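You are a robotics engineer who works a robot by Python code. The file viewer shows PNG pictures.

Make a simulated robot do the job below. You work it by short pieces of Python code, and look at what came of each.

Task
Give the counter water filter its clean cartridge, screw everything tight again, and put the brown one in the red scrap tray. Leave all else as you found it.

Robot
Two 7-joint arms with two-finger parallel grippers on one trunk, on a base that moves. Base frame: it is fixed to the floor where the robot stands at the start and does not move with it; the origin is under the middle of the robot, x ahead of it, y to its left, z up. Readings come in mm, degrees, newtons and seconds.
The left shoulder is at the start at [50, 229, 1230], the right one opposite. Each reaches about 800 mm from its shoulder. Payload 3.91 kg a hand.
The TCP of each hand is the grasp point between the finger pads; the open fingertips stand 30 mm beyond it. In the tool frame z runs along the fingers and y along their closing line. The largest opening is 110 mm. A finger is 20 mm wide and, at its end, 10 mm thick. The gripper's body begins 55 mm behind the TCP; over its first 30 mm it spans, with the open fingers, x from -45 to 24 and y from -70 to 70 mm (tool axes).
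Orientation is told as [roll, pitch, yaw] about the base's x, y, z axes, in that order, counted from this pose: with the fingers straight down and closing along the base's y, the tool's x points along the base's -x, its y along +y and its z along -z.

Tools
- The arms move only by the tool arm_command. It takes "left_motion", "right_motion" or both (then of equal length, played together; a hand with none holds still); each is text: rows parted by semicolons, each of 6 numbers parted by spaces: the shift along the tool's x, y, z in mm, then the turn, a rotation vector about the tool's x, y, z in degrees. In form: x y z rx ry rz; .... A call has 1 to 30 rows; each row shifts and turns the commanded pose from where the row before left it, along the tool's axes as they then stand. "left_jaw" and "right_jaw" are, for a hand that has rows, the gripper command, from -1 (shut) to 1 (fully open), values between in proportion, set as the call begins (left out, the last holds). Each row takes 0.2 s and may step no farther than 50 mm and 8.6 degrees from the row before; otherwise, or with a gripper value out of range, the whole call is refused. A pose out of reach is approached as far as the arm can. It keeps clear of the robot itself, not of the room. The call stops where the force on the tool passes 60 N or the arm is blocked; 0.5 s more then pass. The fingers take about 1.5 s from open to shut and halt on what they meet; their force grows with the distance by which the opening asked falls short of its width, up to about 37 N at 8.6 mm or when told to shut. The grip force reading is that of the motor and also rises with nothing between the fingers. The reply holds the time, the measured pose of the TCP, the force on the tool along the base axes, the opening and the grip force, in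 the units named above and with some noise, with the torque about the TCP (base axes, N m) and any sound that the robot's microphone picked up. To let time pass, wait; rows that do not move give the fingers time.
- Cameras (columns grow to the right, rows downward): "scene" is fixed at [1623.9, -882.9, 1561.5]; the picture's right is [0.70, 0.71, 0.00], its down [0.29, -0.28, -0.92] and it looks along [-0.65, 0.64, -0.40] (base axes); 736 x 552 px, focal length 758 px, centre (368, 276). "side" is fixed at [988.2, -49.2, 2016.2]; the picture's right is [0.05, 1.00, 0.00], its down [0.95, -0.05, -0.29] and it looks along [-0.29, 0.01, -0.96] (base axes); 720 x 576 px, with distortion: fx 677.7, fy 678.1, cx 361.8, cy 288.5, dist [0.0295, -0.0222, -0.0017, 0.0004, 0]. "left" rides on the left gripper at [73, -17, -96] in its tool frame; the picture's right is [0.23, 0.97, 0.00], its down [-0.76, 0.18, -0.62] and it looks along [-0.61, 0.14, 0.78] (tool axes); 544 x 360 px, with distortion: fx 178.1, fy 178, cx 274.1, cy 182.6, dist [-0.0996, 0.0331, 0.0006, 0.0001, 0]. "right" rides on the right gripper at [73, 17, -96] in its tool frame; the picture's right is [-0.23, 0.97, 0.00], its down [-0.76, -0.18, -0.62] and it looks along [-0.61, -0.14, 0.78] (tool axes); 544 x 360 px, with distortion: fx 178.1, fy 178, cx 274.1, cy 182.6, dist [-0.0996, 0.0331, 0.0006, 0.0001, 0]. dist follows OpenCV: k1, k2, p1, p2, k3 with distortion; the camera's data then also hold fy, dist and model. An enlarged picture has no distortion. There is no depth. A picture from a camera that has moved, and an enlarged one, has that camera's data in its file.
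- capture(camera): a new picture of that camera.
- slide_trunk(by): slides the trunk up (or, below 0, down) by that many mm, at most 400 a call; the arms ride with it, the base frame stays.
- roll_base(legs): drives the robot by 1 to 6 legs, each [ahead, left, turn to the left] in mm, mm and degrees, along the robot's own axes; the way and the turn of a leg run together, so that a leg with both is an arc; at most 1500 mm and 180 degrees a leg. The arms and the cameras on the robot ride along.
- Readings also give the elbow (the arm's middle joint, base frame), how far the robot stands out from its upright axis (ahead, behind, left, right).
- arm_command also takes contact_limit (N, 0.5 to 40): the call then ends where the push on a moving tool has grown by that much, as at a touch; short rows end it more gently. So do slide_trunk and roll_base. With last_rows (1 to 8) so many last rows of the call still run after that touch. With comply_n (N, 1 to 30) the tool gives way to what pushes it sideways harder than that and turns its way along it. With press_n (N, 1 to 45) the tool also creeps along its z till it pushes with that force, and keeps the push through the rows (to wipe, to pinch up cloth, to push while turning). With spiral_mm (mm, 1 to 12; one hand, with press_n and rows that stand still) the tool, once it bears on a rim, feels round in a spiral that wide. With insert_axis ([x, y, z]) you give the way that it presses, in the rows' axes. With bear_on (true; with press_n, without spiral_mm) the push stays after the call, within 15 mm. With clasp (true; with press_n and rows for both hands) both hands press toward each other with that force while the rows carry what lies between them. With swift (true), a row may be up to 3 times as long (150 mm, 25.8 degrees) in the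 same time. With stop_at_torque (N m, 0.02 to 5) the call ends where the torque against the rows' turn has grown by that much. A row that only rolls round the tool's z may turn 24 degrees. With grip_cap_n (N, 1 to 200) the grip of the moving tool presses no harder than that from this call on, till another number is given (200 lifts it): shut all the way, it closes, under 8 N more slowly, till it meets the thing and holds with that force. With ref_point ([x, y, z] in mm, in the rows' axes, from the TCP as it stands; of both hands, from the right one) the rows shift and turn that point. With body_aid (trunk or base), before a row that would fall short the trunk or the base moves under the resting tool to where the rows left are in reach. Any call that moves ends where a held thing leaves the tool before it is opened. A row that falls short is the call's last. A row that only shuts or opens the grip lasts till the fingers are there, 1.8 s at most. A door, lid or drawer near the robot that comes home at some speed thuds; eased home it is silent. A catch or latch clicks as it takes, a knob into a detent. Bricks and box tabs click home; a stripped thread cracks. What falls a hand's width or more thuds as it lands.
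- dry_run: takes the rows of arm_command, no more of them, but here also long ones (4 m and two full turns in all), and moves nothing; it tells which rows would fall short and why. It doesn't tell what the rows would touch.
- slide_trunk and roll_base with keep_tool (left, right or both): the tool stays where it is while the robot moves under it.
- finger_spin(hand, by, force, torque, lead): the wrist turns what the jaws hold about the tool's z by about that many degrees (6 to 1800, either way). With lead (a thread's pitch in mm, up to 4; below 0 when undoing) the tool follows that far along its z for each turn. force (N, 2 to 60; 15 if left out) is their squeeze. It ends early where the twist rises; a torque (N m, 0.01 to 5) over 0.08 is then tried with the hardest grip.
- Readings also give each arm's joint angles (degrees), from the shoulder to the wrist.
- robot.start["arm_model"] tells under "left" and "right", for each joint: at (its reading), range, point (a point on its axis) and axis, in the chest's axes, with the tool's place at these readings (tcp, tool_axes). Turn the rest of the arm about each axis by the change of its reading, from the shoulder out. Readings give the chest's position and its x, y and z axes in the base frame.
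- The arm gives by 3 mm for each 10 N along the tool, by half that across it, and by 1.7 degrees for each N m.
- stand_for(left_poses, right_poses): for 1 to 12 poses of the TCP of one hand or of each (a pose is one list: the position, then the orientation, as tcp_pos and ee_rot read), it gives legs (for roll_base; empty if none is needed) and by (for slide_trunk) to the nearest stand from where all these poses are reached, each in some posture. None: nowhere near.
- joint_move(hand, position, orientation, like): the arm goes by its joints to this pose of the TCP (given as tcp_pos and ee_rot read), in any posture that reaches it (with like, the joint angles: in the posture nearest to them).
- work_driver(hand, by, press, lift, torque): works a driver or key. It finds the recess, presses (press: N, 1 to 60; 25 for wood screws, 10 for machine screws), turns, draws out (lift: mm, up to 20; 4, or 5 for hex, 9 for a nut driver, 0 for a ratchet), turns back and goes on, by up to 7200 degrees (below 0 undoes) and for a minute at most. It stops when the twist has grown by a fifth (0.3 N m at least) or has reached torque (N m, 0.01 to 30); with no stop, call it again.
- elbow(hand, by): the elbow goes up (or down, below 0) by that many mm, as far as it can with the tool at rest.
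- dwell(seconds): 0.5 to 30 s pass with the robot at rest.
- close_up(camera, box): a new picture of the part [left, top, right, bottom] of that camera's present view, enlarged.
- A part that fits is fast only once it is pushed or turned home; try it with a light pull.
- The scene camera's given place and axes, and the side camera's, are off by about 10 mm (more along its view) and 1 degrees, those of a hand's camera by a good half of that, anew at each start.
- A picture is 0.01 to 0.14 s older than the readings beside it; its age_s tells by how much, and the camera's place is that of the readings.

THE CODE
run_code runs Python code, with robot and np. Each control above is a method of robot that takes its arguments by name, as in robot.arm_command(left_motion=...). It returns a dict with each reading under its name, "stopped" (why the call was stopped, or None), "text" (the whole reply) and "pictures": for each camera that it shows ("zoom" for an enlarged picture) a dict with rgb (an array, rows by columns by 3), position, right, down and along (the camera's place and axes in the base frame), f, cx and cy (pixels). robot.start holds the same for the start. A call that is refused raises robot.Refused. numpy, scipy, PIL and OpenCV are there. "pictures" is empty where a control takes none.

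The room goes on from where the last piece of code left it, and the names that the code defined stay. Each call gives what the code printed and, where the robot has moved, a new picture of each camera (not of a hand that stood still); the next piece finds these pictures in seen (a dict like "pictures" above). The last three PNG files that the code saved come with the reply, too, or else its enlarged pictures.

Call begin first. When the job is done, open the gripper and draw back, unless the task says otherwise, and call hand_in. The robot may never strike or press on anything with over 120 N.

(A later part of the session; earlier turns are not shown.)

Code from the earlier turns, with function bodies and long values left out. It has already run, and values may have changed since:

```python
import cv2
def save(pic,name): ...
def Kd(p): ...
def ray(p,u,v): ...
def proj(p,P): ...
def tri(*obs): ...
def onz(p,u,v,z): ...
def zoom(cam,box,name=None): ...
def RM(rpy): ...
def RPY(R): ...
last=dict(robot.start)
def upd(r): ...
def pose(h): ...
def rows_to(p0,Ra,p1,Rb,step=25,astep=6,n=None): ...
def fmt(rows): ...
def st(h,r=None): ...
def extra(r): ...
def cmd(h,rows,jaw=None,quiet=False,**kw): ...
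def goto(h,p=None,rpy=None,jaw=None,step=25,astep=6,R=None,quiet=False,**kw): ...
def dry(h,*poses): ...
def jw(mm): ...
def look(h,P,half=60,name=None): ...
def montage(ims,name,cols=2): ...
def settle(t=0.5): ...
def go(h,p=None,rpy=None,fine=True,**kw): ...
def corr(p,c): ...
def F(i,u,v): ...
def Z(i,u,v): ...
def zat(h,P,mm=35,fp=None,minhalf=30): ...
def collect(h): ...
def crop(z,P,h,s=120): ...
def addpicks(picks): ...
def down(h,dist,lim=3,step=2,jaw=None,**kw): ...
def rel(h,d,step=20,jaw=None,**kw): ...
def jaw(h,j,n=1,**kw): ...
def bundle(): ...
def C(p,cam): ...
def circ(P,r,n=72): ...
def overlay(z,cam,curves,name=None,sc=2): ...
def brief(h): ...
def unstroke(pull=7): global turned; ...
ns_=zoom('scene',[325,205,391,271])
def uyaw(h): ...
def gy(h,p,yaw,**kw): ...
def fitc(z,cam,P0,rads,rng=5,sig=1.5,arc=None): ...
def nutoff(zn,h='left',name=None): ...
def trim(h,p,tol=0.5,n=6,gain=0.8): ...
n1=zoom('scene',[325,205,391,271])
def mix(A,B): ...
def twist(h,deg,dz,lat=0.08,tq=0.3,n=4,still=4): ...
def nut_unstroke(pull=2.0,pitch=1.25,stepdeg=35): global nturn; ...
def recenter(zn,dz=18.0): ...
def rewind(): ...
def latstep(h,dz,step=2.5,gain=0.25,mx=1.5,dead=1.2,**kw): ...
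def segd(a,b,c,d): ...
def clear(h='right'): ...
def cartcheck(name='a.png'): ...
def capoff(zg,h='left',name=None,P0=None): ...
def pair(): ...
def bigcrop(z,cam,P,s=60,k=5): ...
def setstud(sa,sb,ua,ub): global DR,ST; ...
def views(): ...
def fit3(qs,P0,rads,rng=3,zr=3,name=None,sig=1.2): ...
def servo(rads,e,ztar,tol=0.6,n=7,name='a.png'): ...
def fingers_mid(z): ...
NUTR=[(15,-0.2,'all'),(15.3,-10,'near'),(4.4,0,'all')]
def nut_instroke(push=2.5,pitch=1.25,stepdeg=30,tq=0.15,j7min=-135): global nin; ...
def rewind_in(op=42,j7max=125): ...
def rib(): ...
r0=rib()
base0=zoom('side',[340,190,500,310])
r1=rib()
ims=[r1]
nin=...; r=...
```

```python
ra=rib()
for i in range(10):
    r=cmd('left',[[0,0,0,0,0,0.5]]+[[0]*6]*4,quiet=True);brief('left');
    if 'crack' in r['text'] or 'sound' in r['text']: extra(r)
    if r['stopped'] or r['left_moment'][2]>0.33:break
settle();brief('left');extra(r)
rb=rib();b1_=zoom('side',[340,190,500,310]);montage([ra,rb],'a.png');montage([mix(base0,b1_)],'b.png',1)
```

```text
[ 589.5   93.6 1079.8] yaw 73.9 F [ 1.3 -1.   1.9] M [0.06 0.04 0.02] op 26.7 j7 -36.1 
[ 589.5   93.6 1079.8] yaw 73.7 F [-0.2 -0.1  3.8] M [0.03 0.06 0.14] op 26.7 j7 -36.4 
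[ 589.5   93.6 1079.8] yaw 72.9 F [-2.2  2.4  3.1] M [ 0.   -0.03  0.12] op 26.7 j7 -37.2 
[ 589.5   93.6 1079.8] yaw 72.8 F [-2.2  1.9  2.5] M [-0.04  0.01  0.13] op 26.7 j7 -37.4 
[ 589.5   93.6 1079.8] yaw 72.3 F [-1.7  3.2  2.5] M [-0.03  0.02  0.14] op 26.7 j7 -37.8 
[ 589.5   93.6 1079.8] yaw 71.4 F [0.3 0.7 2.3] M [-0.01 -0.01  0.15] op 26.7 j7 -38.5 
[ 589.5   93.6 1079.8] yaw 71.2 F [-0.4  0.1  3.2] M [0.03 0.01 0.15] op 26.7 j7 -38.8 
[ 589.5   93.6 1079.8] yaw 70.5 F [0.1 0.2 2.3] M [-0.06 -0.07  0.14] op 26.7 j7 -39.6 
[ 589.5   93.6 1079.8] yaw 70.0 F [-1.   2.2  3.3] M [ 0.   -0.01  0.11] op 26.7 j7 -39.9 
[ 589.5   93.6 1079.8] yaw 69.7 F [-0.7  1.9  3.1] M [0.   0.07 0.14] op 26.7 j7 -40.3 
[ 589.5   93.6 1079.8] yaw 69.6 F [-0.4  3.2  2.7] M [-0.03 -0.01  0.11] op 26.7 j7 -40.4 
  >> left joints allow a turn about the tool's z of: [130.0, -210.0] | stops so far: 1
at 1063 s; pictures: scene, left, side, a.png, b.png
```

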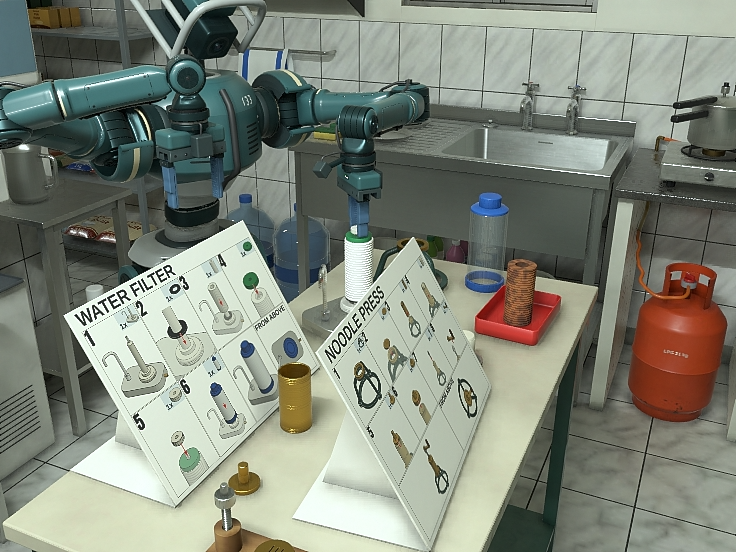

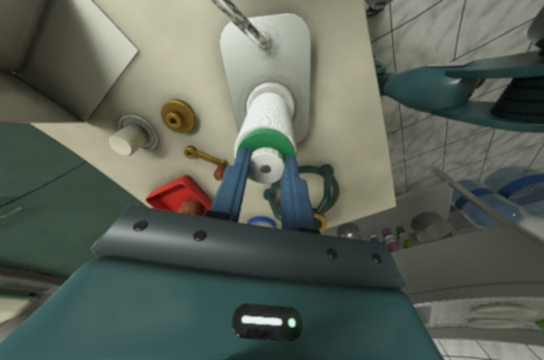

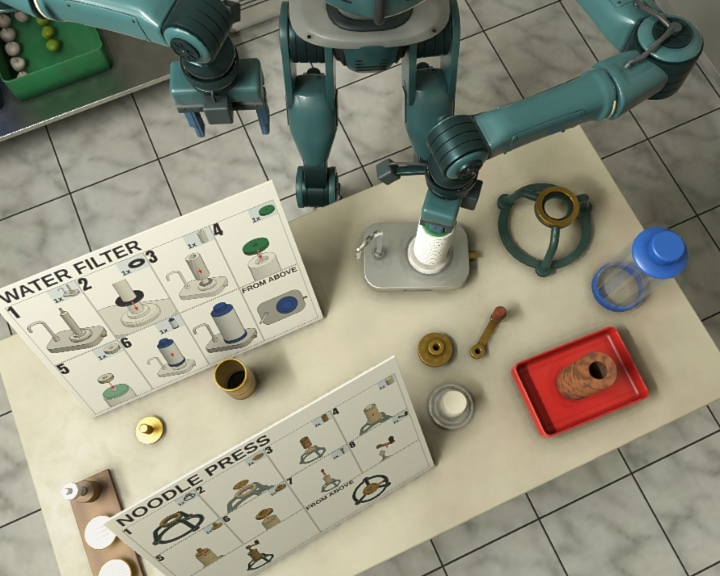

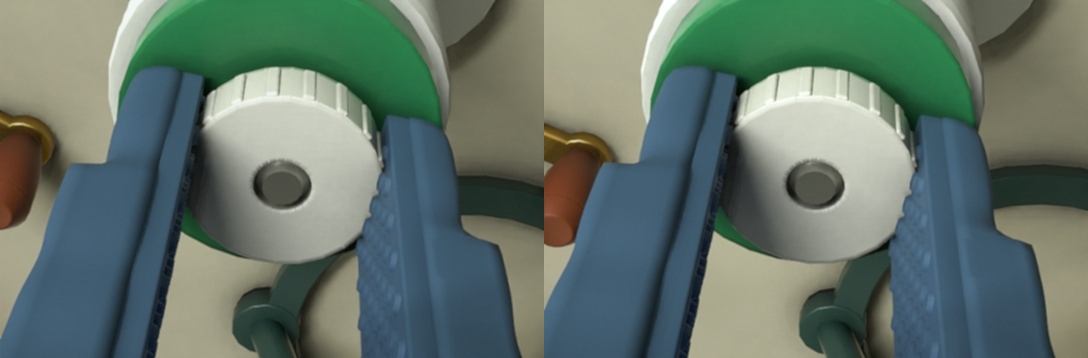

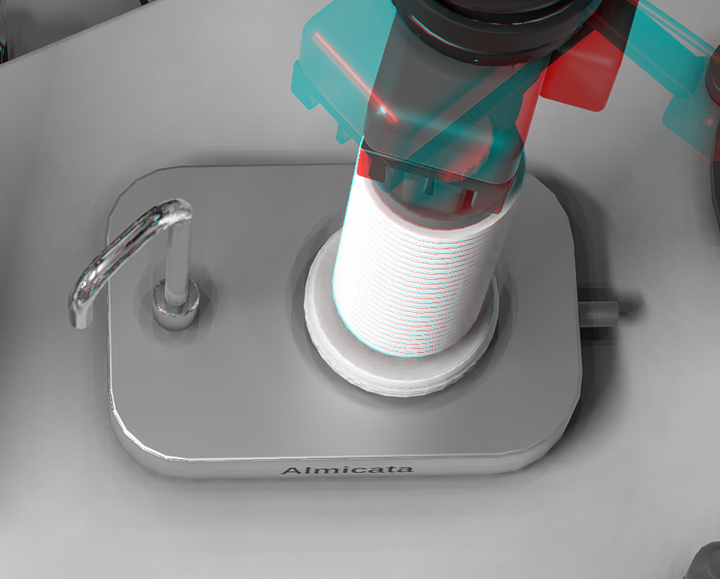

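```python
_seen_keys=set(robot.start.keys())
def upd(r):
    for k,v in r.items():
        if k not in('pictures',): last[k]=v
        if k not in _seen_keys and not any(w in k for w in('joints allow','stops so far','taken')): print('   [note]',k,':',v)
    return r
cmd('left',[[0,0,-0.4,0,0,-0.2]]+[[0]*6]*3,quiet=True);brief('left')
ra=rib()
jaw('left',jw(46),quiet=True);settle(2)
rb=rib()
rel('left',[0,0,60],step=8,quiet=True);settle()
n2=zoom('scene',[325,205,391,271]);n3=zoom('scene',[320,260,390,330])
montage([ra,rb],'a.png');montage([n1,n2,ns_,n3],'b.png')
```

```text
[note] left_mean force : [1.73, 1.96, 0.98]
   [note] right_mean force : [-0.33, 0.28, 0.24]
[ 589.5   93.6 1079.8] yaw 69.6 F [1.3 1.9 0.9] M [ 0.03 -0.03  0.13] op 26.7 j7 -40.4 
   [note] left_mean force : [0.5, 0.76, 0.44]
   [note] right_mean force : [-0.11, -0.2, -0.37]
   [note] left_mean force : [0.19, 0.06, 0.05]
   [note] right_mean force : [-0.04, 0.1, -0.06]
   [note] left_mean force : [0.12, -0.29, -0.09]
   [note] right_mean force : [0.18, -0.07, -0.39]
at 1070 s; pictures: scene, left, side, a.png, b.png
```

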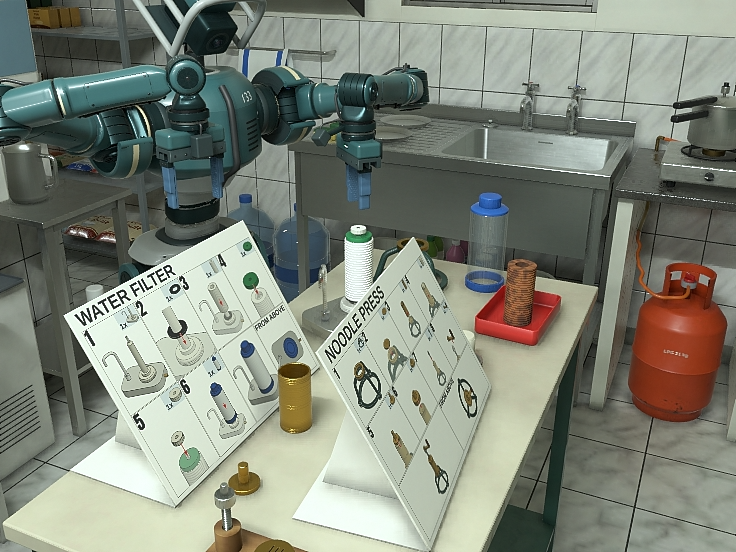

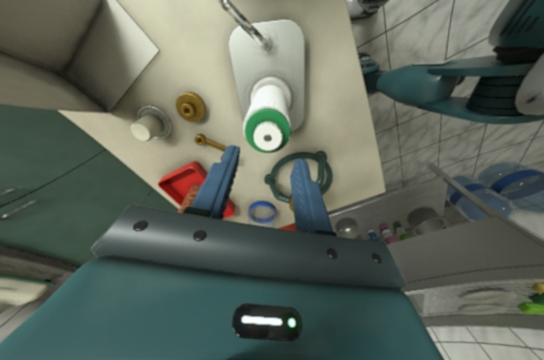

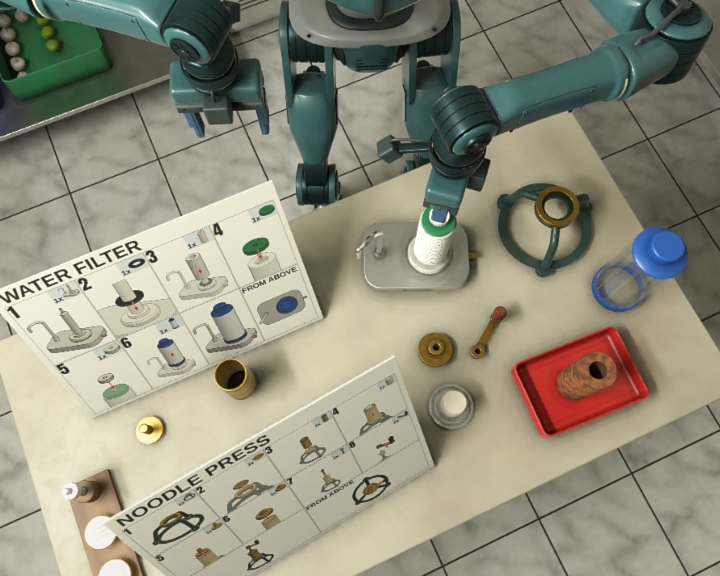

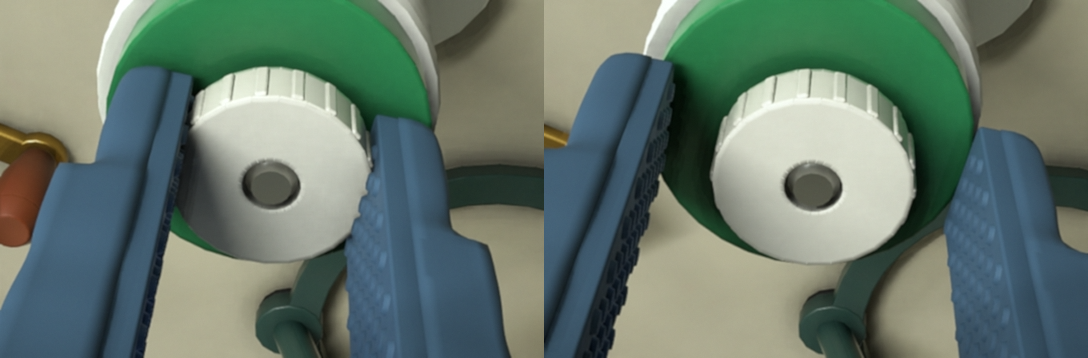

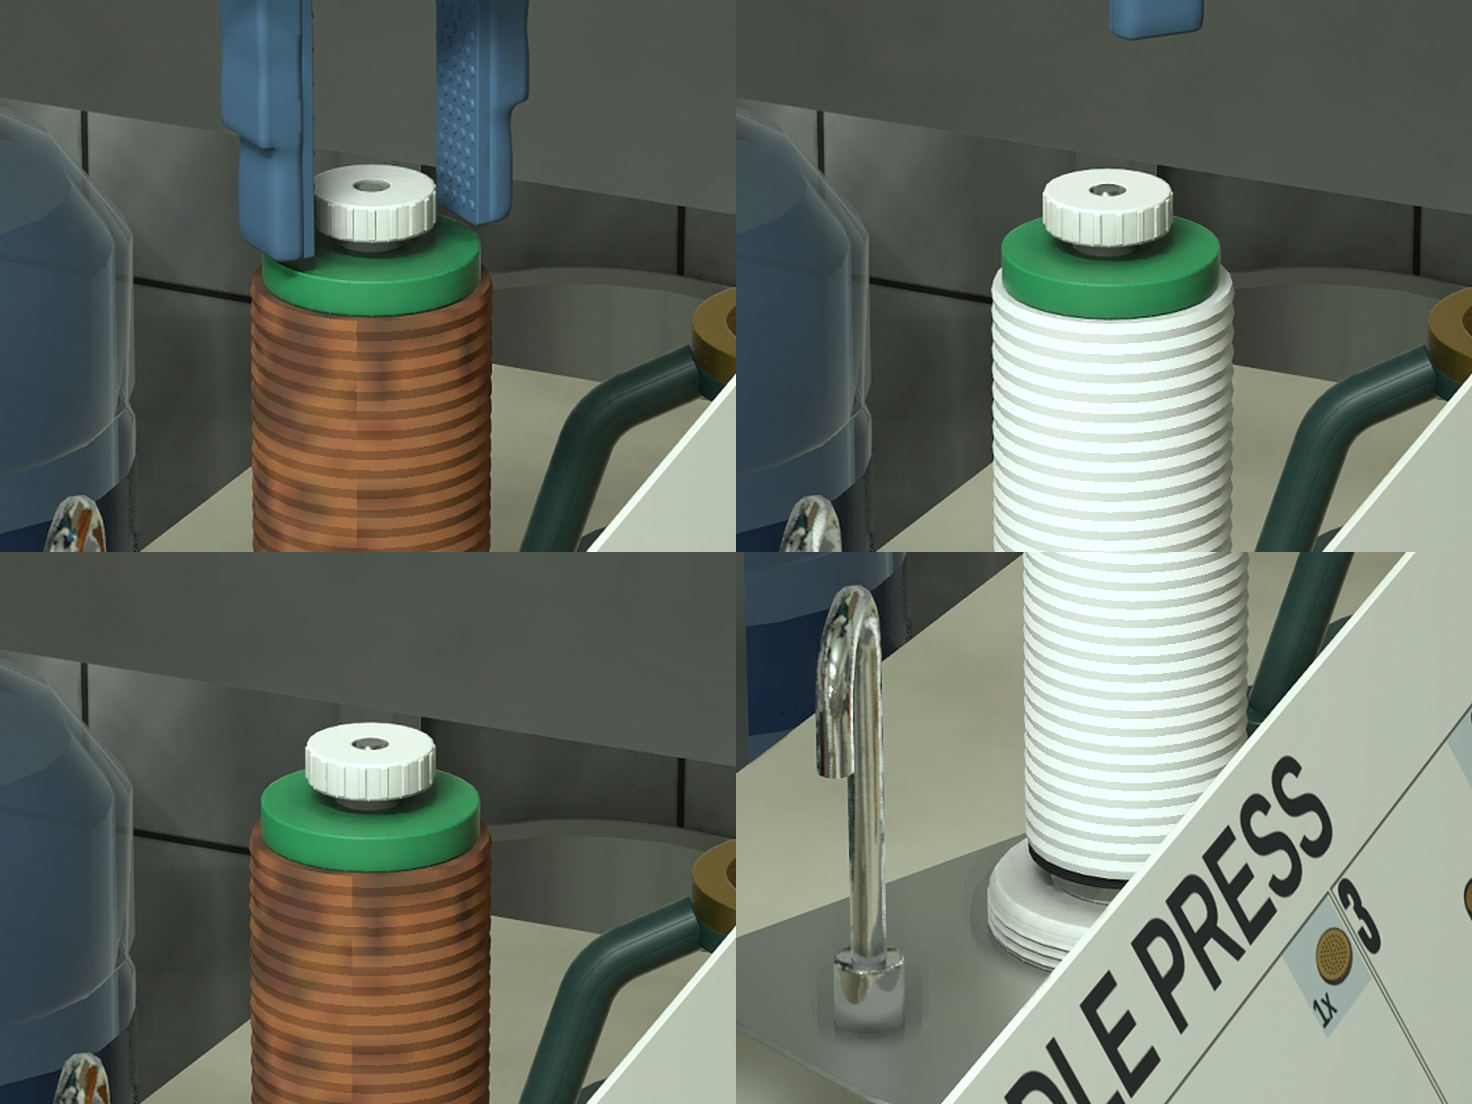

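```python
def upd(r):
    for k,v in r.items():
        if k not in('pictures',): last[k]=v
        if k not in _seen_keys and not any(w in k for w in('joints allow','stops so far','taken','mean force')): print('   [note]',k,':',v)
    for l in r['text'].split('\n'):
        if any(w in l for w in('sound','heard','crack','thud','click')): print('   [sound]',l)
    return r
SB2=[305,255,405,335];DB=[385,215,475,290]
fp=robot.capture(camera='right')['pictures']['right'];u,v=proj(C(fp,'right'),[589,93.5,905])[0];print(u,v)
RB2=[int(u-45),int(v-30),int(u-45)+90,int(v-30)+60]
def views2(): return [C(zoom('scene',SB2),'scene'),C(zoom('side',DB),'side'),C(zoom('right',RB2),'right')]
B0=views2();montage(B0,'a.png')
gy('left',[590,93,1165],90,fine=False,jaw=jw(72))
gy('left',[661.2,422.5,1165],90,fine=False)
gy('left',[661.2,422.5,1115],90,fine=False,step=10)
def knoboff(zk,name=None):
    p,R=pose('left');ax=p+R[:,2]*(zk-p[2])/R[2,2];z=zat('left',ax,45)
    X,s=fitc(z,'left',ax,[(23.3,-1),(40.5,-32)],rng=4)
    if name: overlay(z,'left',[circ(X-[0,0,1],23.3),circ(X-[0,0,32],40.5),circ(ax,1,12)],name)
    print('knob',X,'off',X-ax,'tool',R.T@(X-ax),'score',round(s,1));return X-ax
d=knoboff(1075,'b.png')
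```

```text
417.635476651787 115.51196285761786
left pos [590.7, 93.2, 1163.8] rot [0.1, -0.1, 89.8] F [-0.3, 0.2, 0.3] M [0.01, 0.02, 0.01] open 71.9 grip 0.0 J [104.1, 24.5, -85.8, 91.1, -76.8, 99.9, -22.0] stop None
left pos [659.5, 419.3, 1164.1] rot [0.0, -0.2, 89.9] F [1.1, -0.1, -0.5] M [-0.01, -0.02, 0.02] open 71.9 grip 0.2 J [103.1, 53.3, -86.8, 69.6, -87.5, 105.6, -73.3] stop None
left pos [661.7, 424.9, 1115.9] rot [-0.1, 0.3, 89.9] F [-0.8, -0.1, 0.0] M [0.02, 0.03, -0.01] open 71.9 grip 0.1 J [97.6, 55.7, -88.1, 72.5, -88.2, 98.9, -73.1] stop None
knob [ 661.91  422.04 1075.  ] off [ 0.14 -2.64  0.  ] tool [ 2.64 -0.14  0.01] score 3.7
at 1077 s; pictures: scene, left, side, a.png, b.png
```

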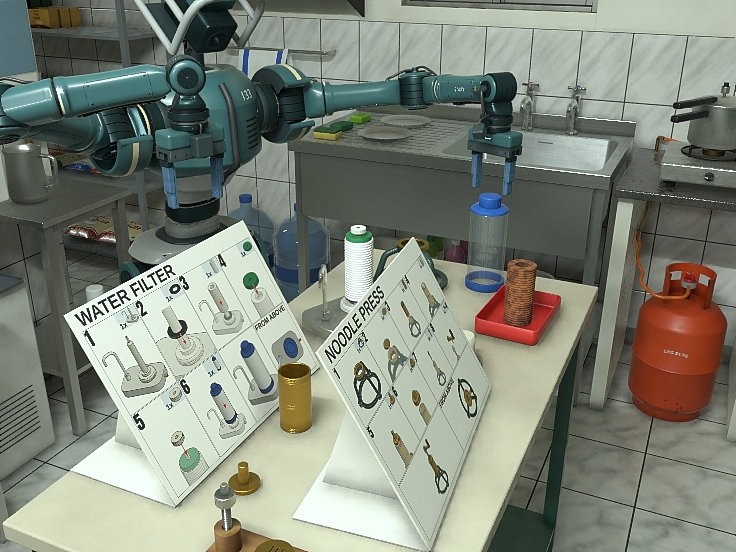

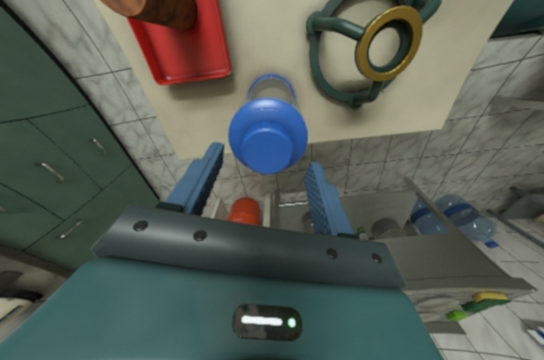

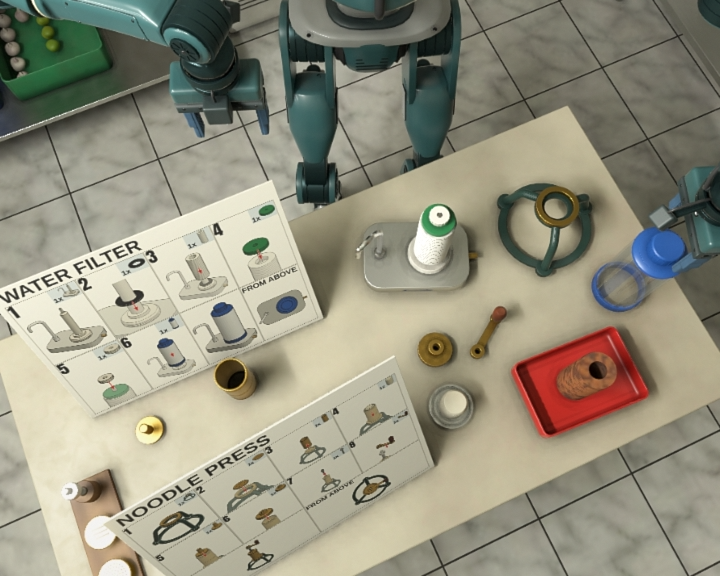

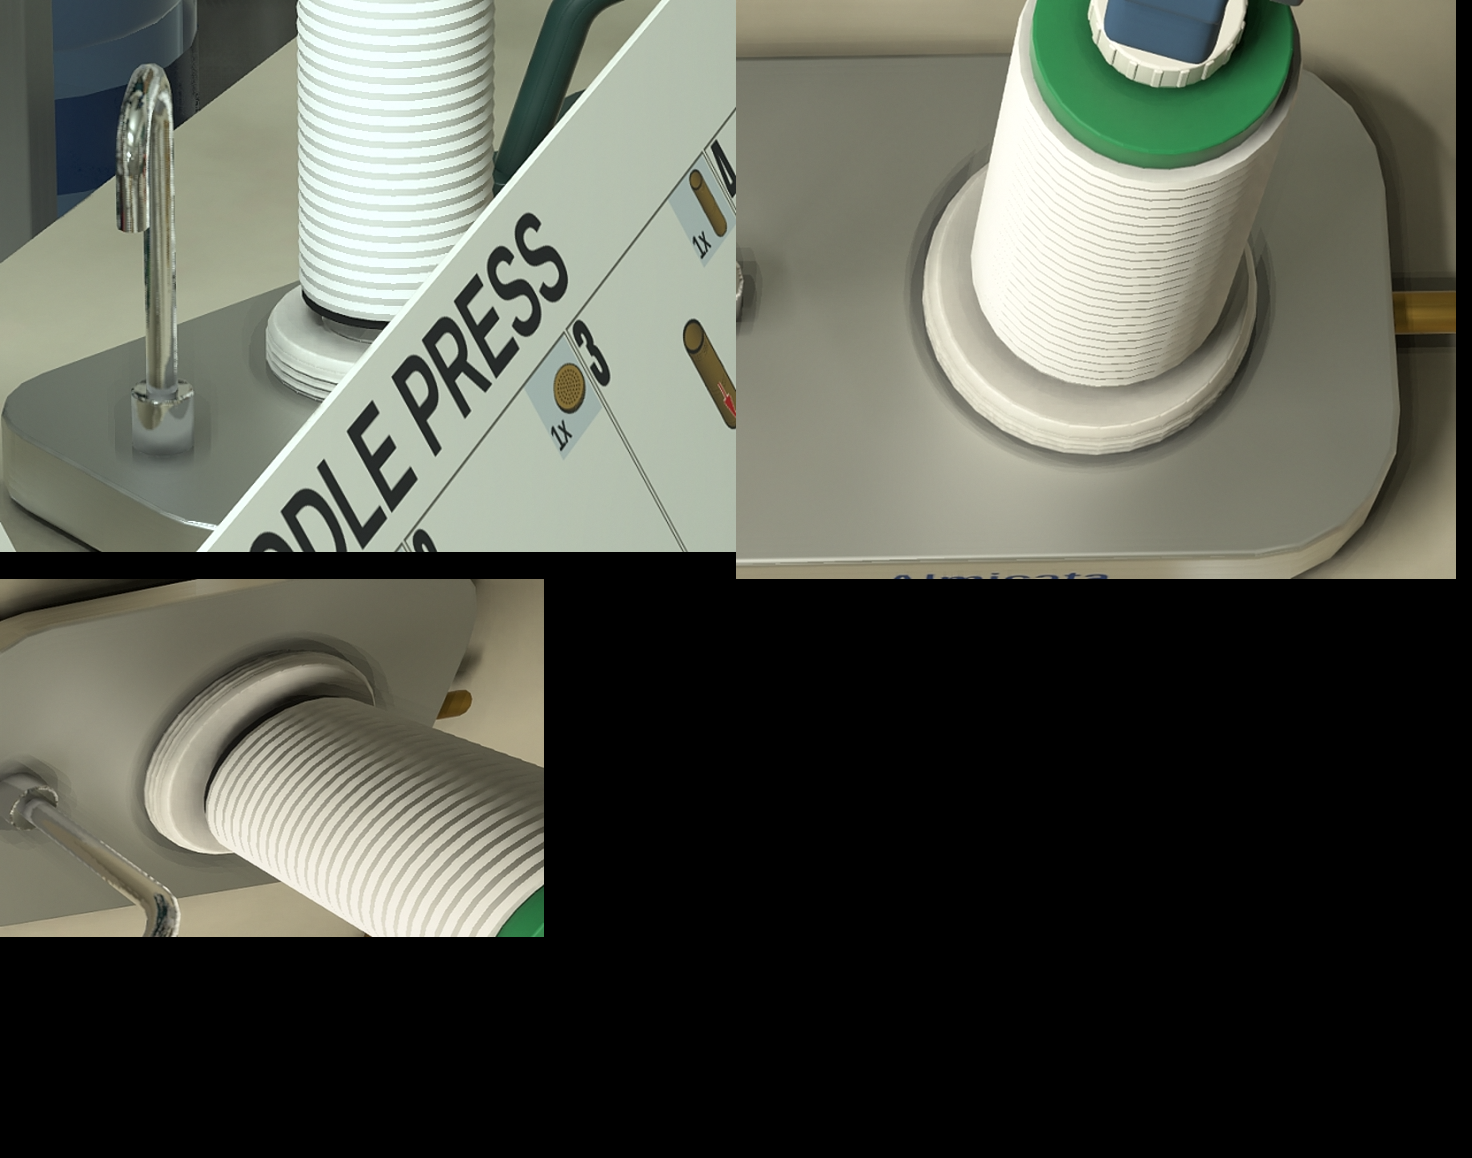

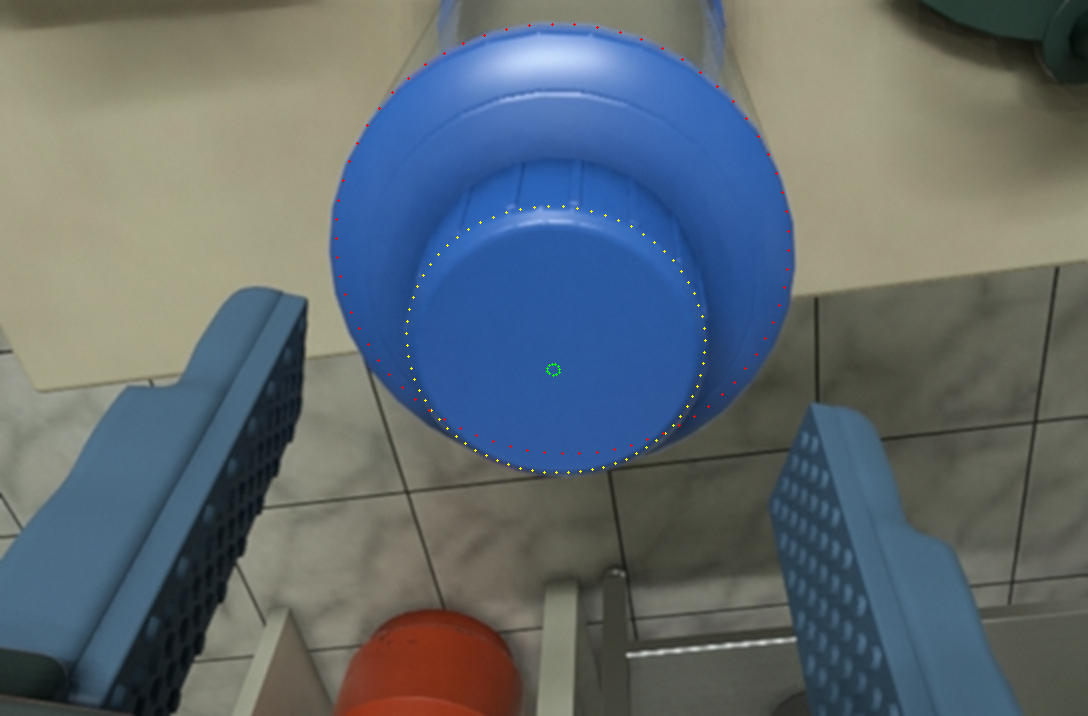

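```python
r=rel('left',[0.1,-2.0,-30.5],step=3,contact_limit=4,quiet=True);settle();st('left')
for i in range(3):
    d=knoboff(pose('left')[0][2]-10)
    if np.linalg.norm(d)<1.0:break
    rel('left',[d[0]*.7,d[1]*.7,0],quiet=True);settle()
jaw('left',-1,quiet=True,grip_cap_n=200);settle();st('left')
GH=pose('left')
k0=zat('left',pose('left')[0]-[0,0,20],35)
for i in range(5):
    r=cmd('left',[[0,0,-1.5,0,0,0]]*3+[[0]*6]*3,quiet=True);brief('left')
    if r['stopped']: break
settle(2)
k1=zat('left',pose('left')[0]-[0,0,20],35);montage([k0,k1],'a.png')
```

```text
left pos [662.9, 421.9, 1085.0] rot [-0.1, 0.3, 89.9] F [0.0, -0.2, 0.1] M [0.04, 0.0, -0.03] open 71.9 grip 0.0 J [94.4, 56.0, -88.6, 73.5, -89.0, 95.3, -72.6] stop None
knob [ 662.19  421.21 1075.  ] off [-0.73 -0.64  0.  ] tool [0.64 0.73 0.  ] score 3.7
left pos [662.8, 421.8, 1085.0] rot [-0.1, 0.2, 89.9] F [-0.5, 0.6, 0.7] M [-0.01, 0.0, 0.0] open 47.0 grip 36.4 J [94.4, 56.0, -88.6, 73.5, -89.0, 95.3, -72.5] stop None
[ 664.8  421.2 1089.2] yaw 89.9 F [ 0.2 -0.6 -2.2] M [0.   0.03 0.01] op 47.0 j7 -72.6 
[ 664.6  422.4 1093.1] yaw 89.9 F [-0.5  0.9 -2.4] M [0.02 0.01 0.  ] op 47.0 j7 -72.8 
[ 663.7  421.5 1098.7] yaw 89.9 F [-0.6 -0.4 -3.4] M [0.01 0.04 0.  ] op 47.0 j7 -72.5 
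[ 663.4  422.1 1102.7] yaw 89.9 F [ 0.2 -0.2 -2.7] M [-0.01 -0.01 -0.04] op 47.0 j7 -72.7 
[ 664.9  422.6 1107.8] yaw 89.9 F [ 0.2 -0.3 -3. ] M [-0.03  0.01 -0.03] op 47.0 j7 -72.8
at 1090 s; pictures: scene, left, side, a.png
```

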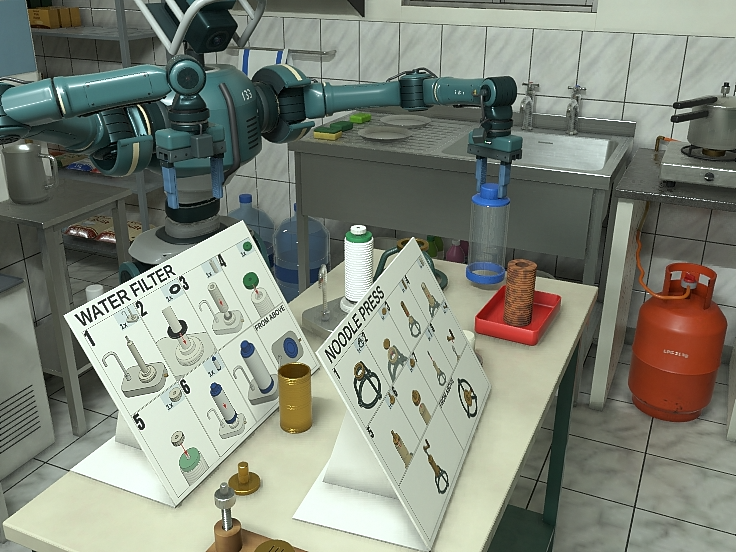

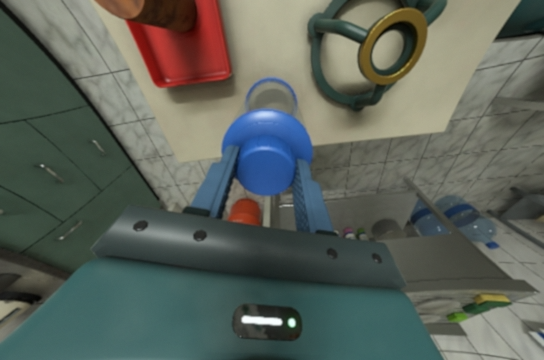

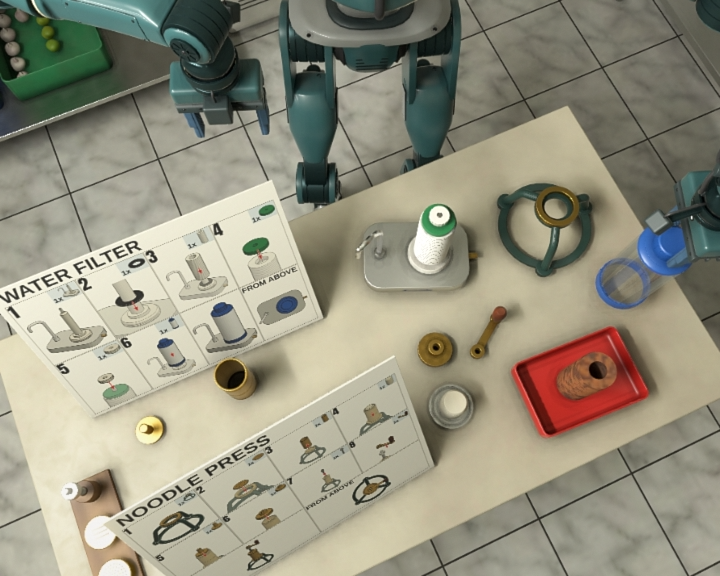

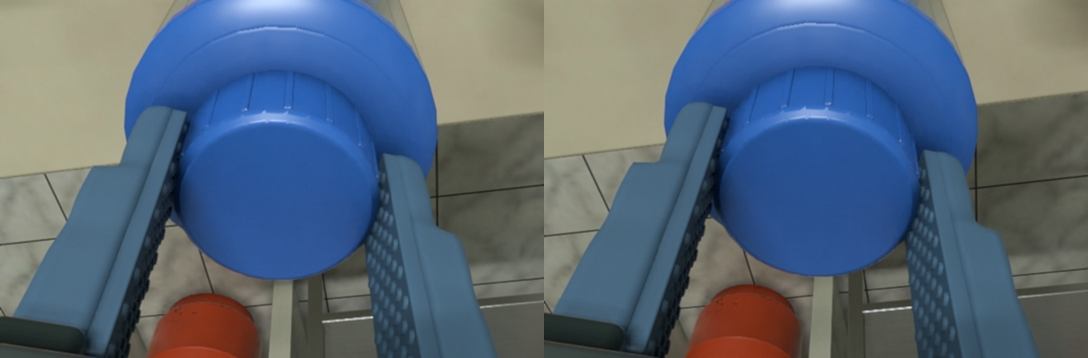

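```python
ORH=[-0.1,0.2,90]
d_=dry('left',([664,420,1145],ORH),([690,300,1160],ORH),([680,250,1310],ORH),([589,93.5,1310],ORH))
if 'short' in d_['text']:
    r=upd(robot.elbow(hand='left',by=60));st('left');print(last['left_elbow'])
    d_=dry('left',([664,420,1145],ORH),([690,300,1160],ORH),([680,250,1310],ORH),([589,93.5,1310],ORH))
if 'short' not in d_['text']:
    for p in ([664,420,1145],[690,300,1160],[680,250,1310],[589,93.5,1308]):
        r=goto('left',p,ORH,step=10,quiet=True)
        if r['stopped']: break
        settle();brief('left')
    z1=zoom('scene',[310,180,410,260]);z2=zoom('side',[385,160,495,250]);z3=zat('right',[589,93.5,1075],60);z4=zat('left',[589,93.5,1070],55)
    montage([z1,z2,z3,z4],'a.png')
```

```text
every row is in reach
[ 662.6  419.7 1144.3] yaw 90.3 F [ 0.5 -0.2 -2.2] M [ 0.03  0.03 -0.03] op 47.0 j7 -72.5 
[ 691.6  299.9 1161. ] yaw 89.9 F [-0.2 -0.4 -2.3] M [-0.01  0.05  0.  ] op 47.0 j7 -59.4 
[ 679.8  249.1 1309.2] yaw 90.0 F [-0.1 -0.6 -2.9] M [-0.01 -0.03  0.  ] op 47.0 j7 -61.9 
[ 589.7   94.4 1307.6] yaw 89.9 F [ 0.7 -0.1 -2.9] M [ 0.01 -0.02  0.04] op 47.0 j7 -32.2
at 1104 s; pictures: scene, left, side, a.png
```

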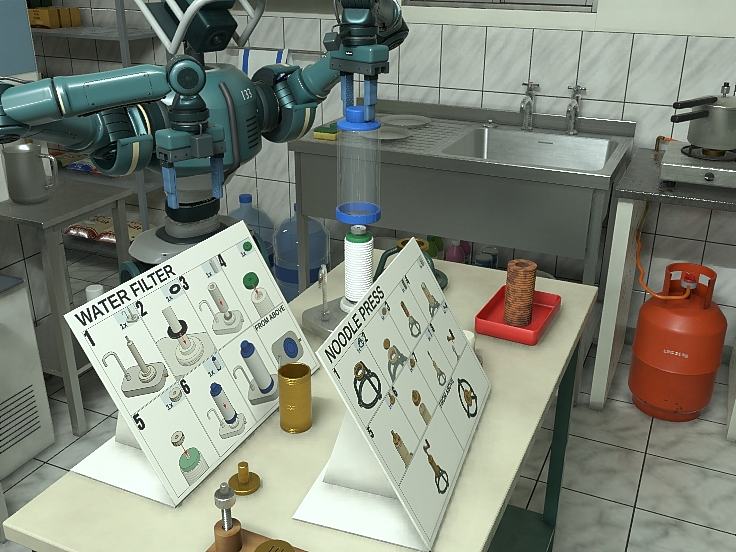

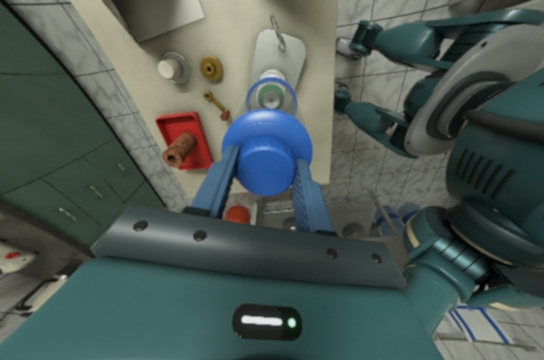

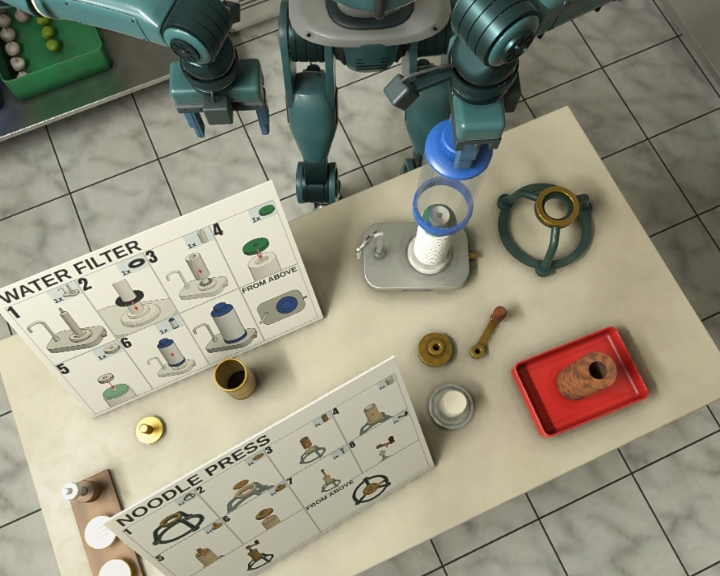

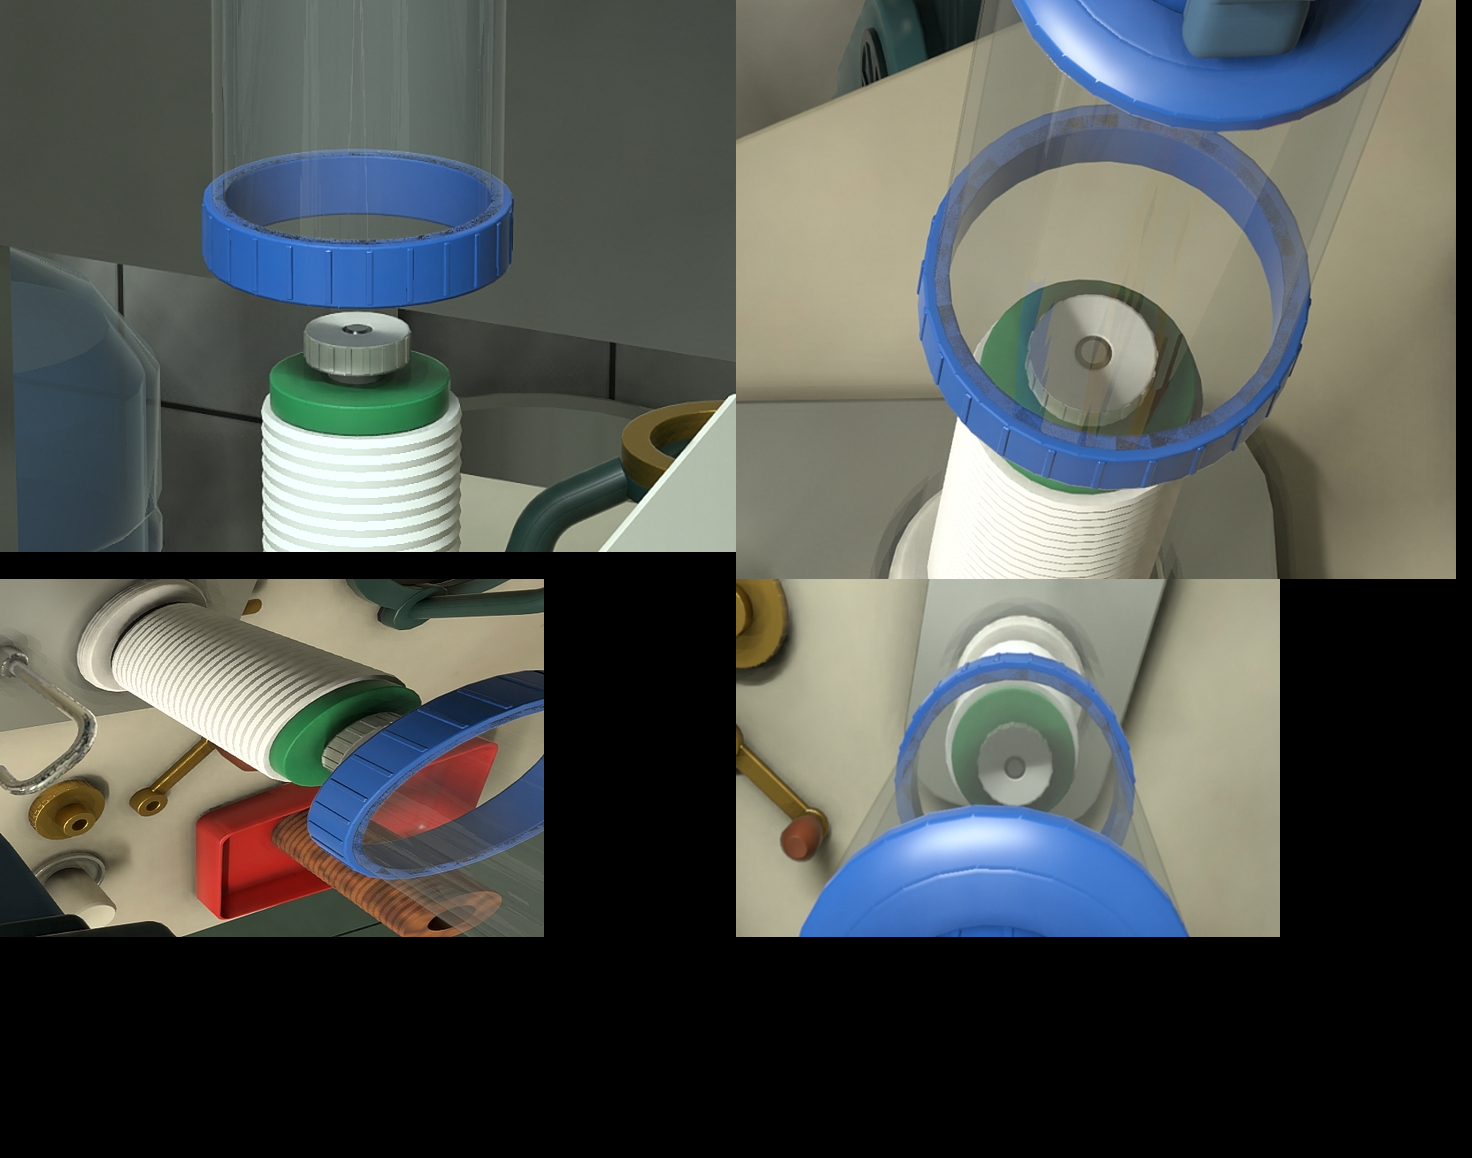

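```python
for zt in (1270,1220,1170,1132):
    r=rel('left',[0,0,zt-pose('left')[0][2]],step=4,contact_limit=3,quiet=True);settle();brief('left')
    if r['stopped']:print(r['stopped']);break
B1=views2()
def fitn(qs,P0,rads,rng=3,zr=3):
    global ST
    return fit3(qs,P0,rads,rng=rng,zr=zr)+ST
Bc=fitn(B0[:2],[589,93.5,886],[(37.3,0,'near')],rng=3,zr=3)
Rg=fitn(B1[:2],[589,93.5,pose('left')[0][2]-226],[(43.5,0.5,'near'),(43.5,17,'near')],rng=3,zr=3)
print('boss',Bc,'ring',Rg,Rg-Bc)
def ov(q,cs):
    im=q['rgb'].copy()
    for k,c in enumerate(cs):
        for u,v in proj(q,c): cv2.circle(im,(int(round(u)),int(round(v))),1,[(255,0,255),(255,255,0),(0,255,0)][k%3],-1)
    return im
montage([ov(q,[circ(Bc,37.3)]) for q in B0[:2]]+[ov(q,[circ(Rg,43.5),circ(Rg+[0,0,17],43.5)]) for q in B1[:2]],'a.png')
save(B1[2],'b.png')
```

```text
[ 588.7   94.5 1269.5] yaw 90.0 F [ 0.6 -0.8 -2.5] M [-0.03  0.    0.03] op 47.0 j7 -29.7 
[ 590.2   92.7 1220.3] yaw 90.0 F [-0.1 -1.  -2.9] M [ 0.    0.   -0.02] op 47.0 j7 -27.8 
[ 590.4   92.9 1170.7] yaw 90.0 F [-0.6  0.1 -1.9] M [-0.02 -0.02 -0.01] op 47.0 j7 -26.1 
[ 588.3   92.  1129.1] yaw 89.9 F [-0.4 -0.6 -3.4] M [ 0.01 -0.02 -0.03] op 47.0 j7 -24.3 
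part [589.34  92.82 889.87] rel. stud [   0.14   -0.89 -171.72] score 14.1
part [588.14  92.   904.55] rel. stud [  -1.06   -1.71 -157.04] score 17.8
boss [589.34  92.82 889.87] ring [588.14  92.   904.55] [-1.2  -0.82 14.68]
at 1117 s; pictures: scene, left, side, a.png, b.png
```

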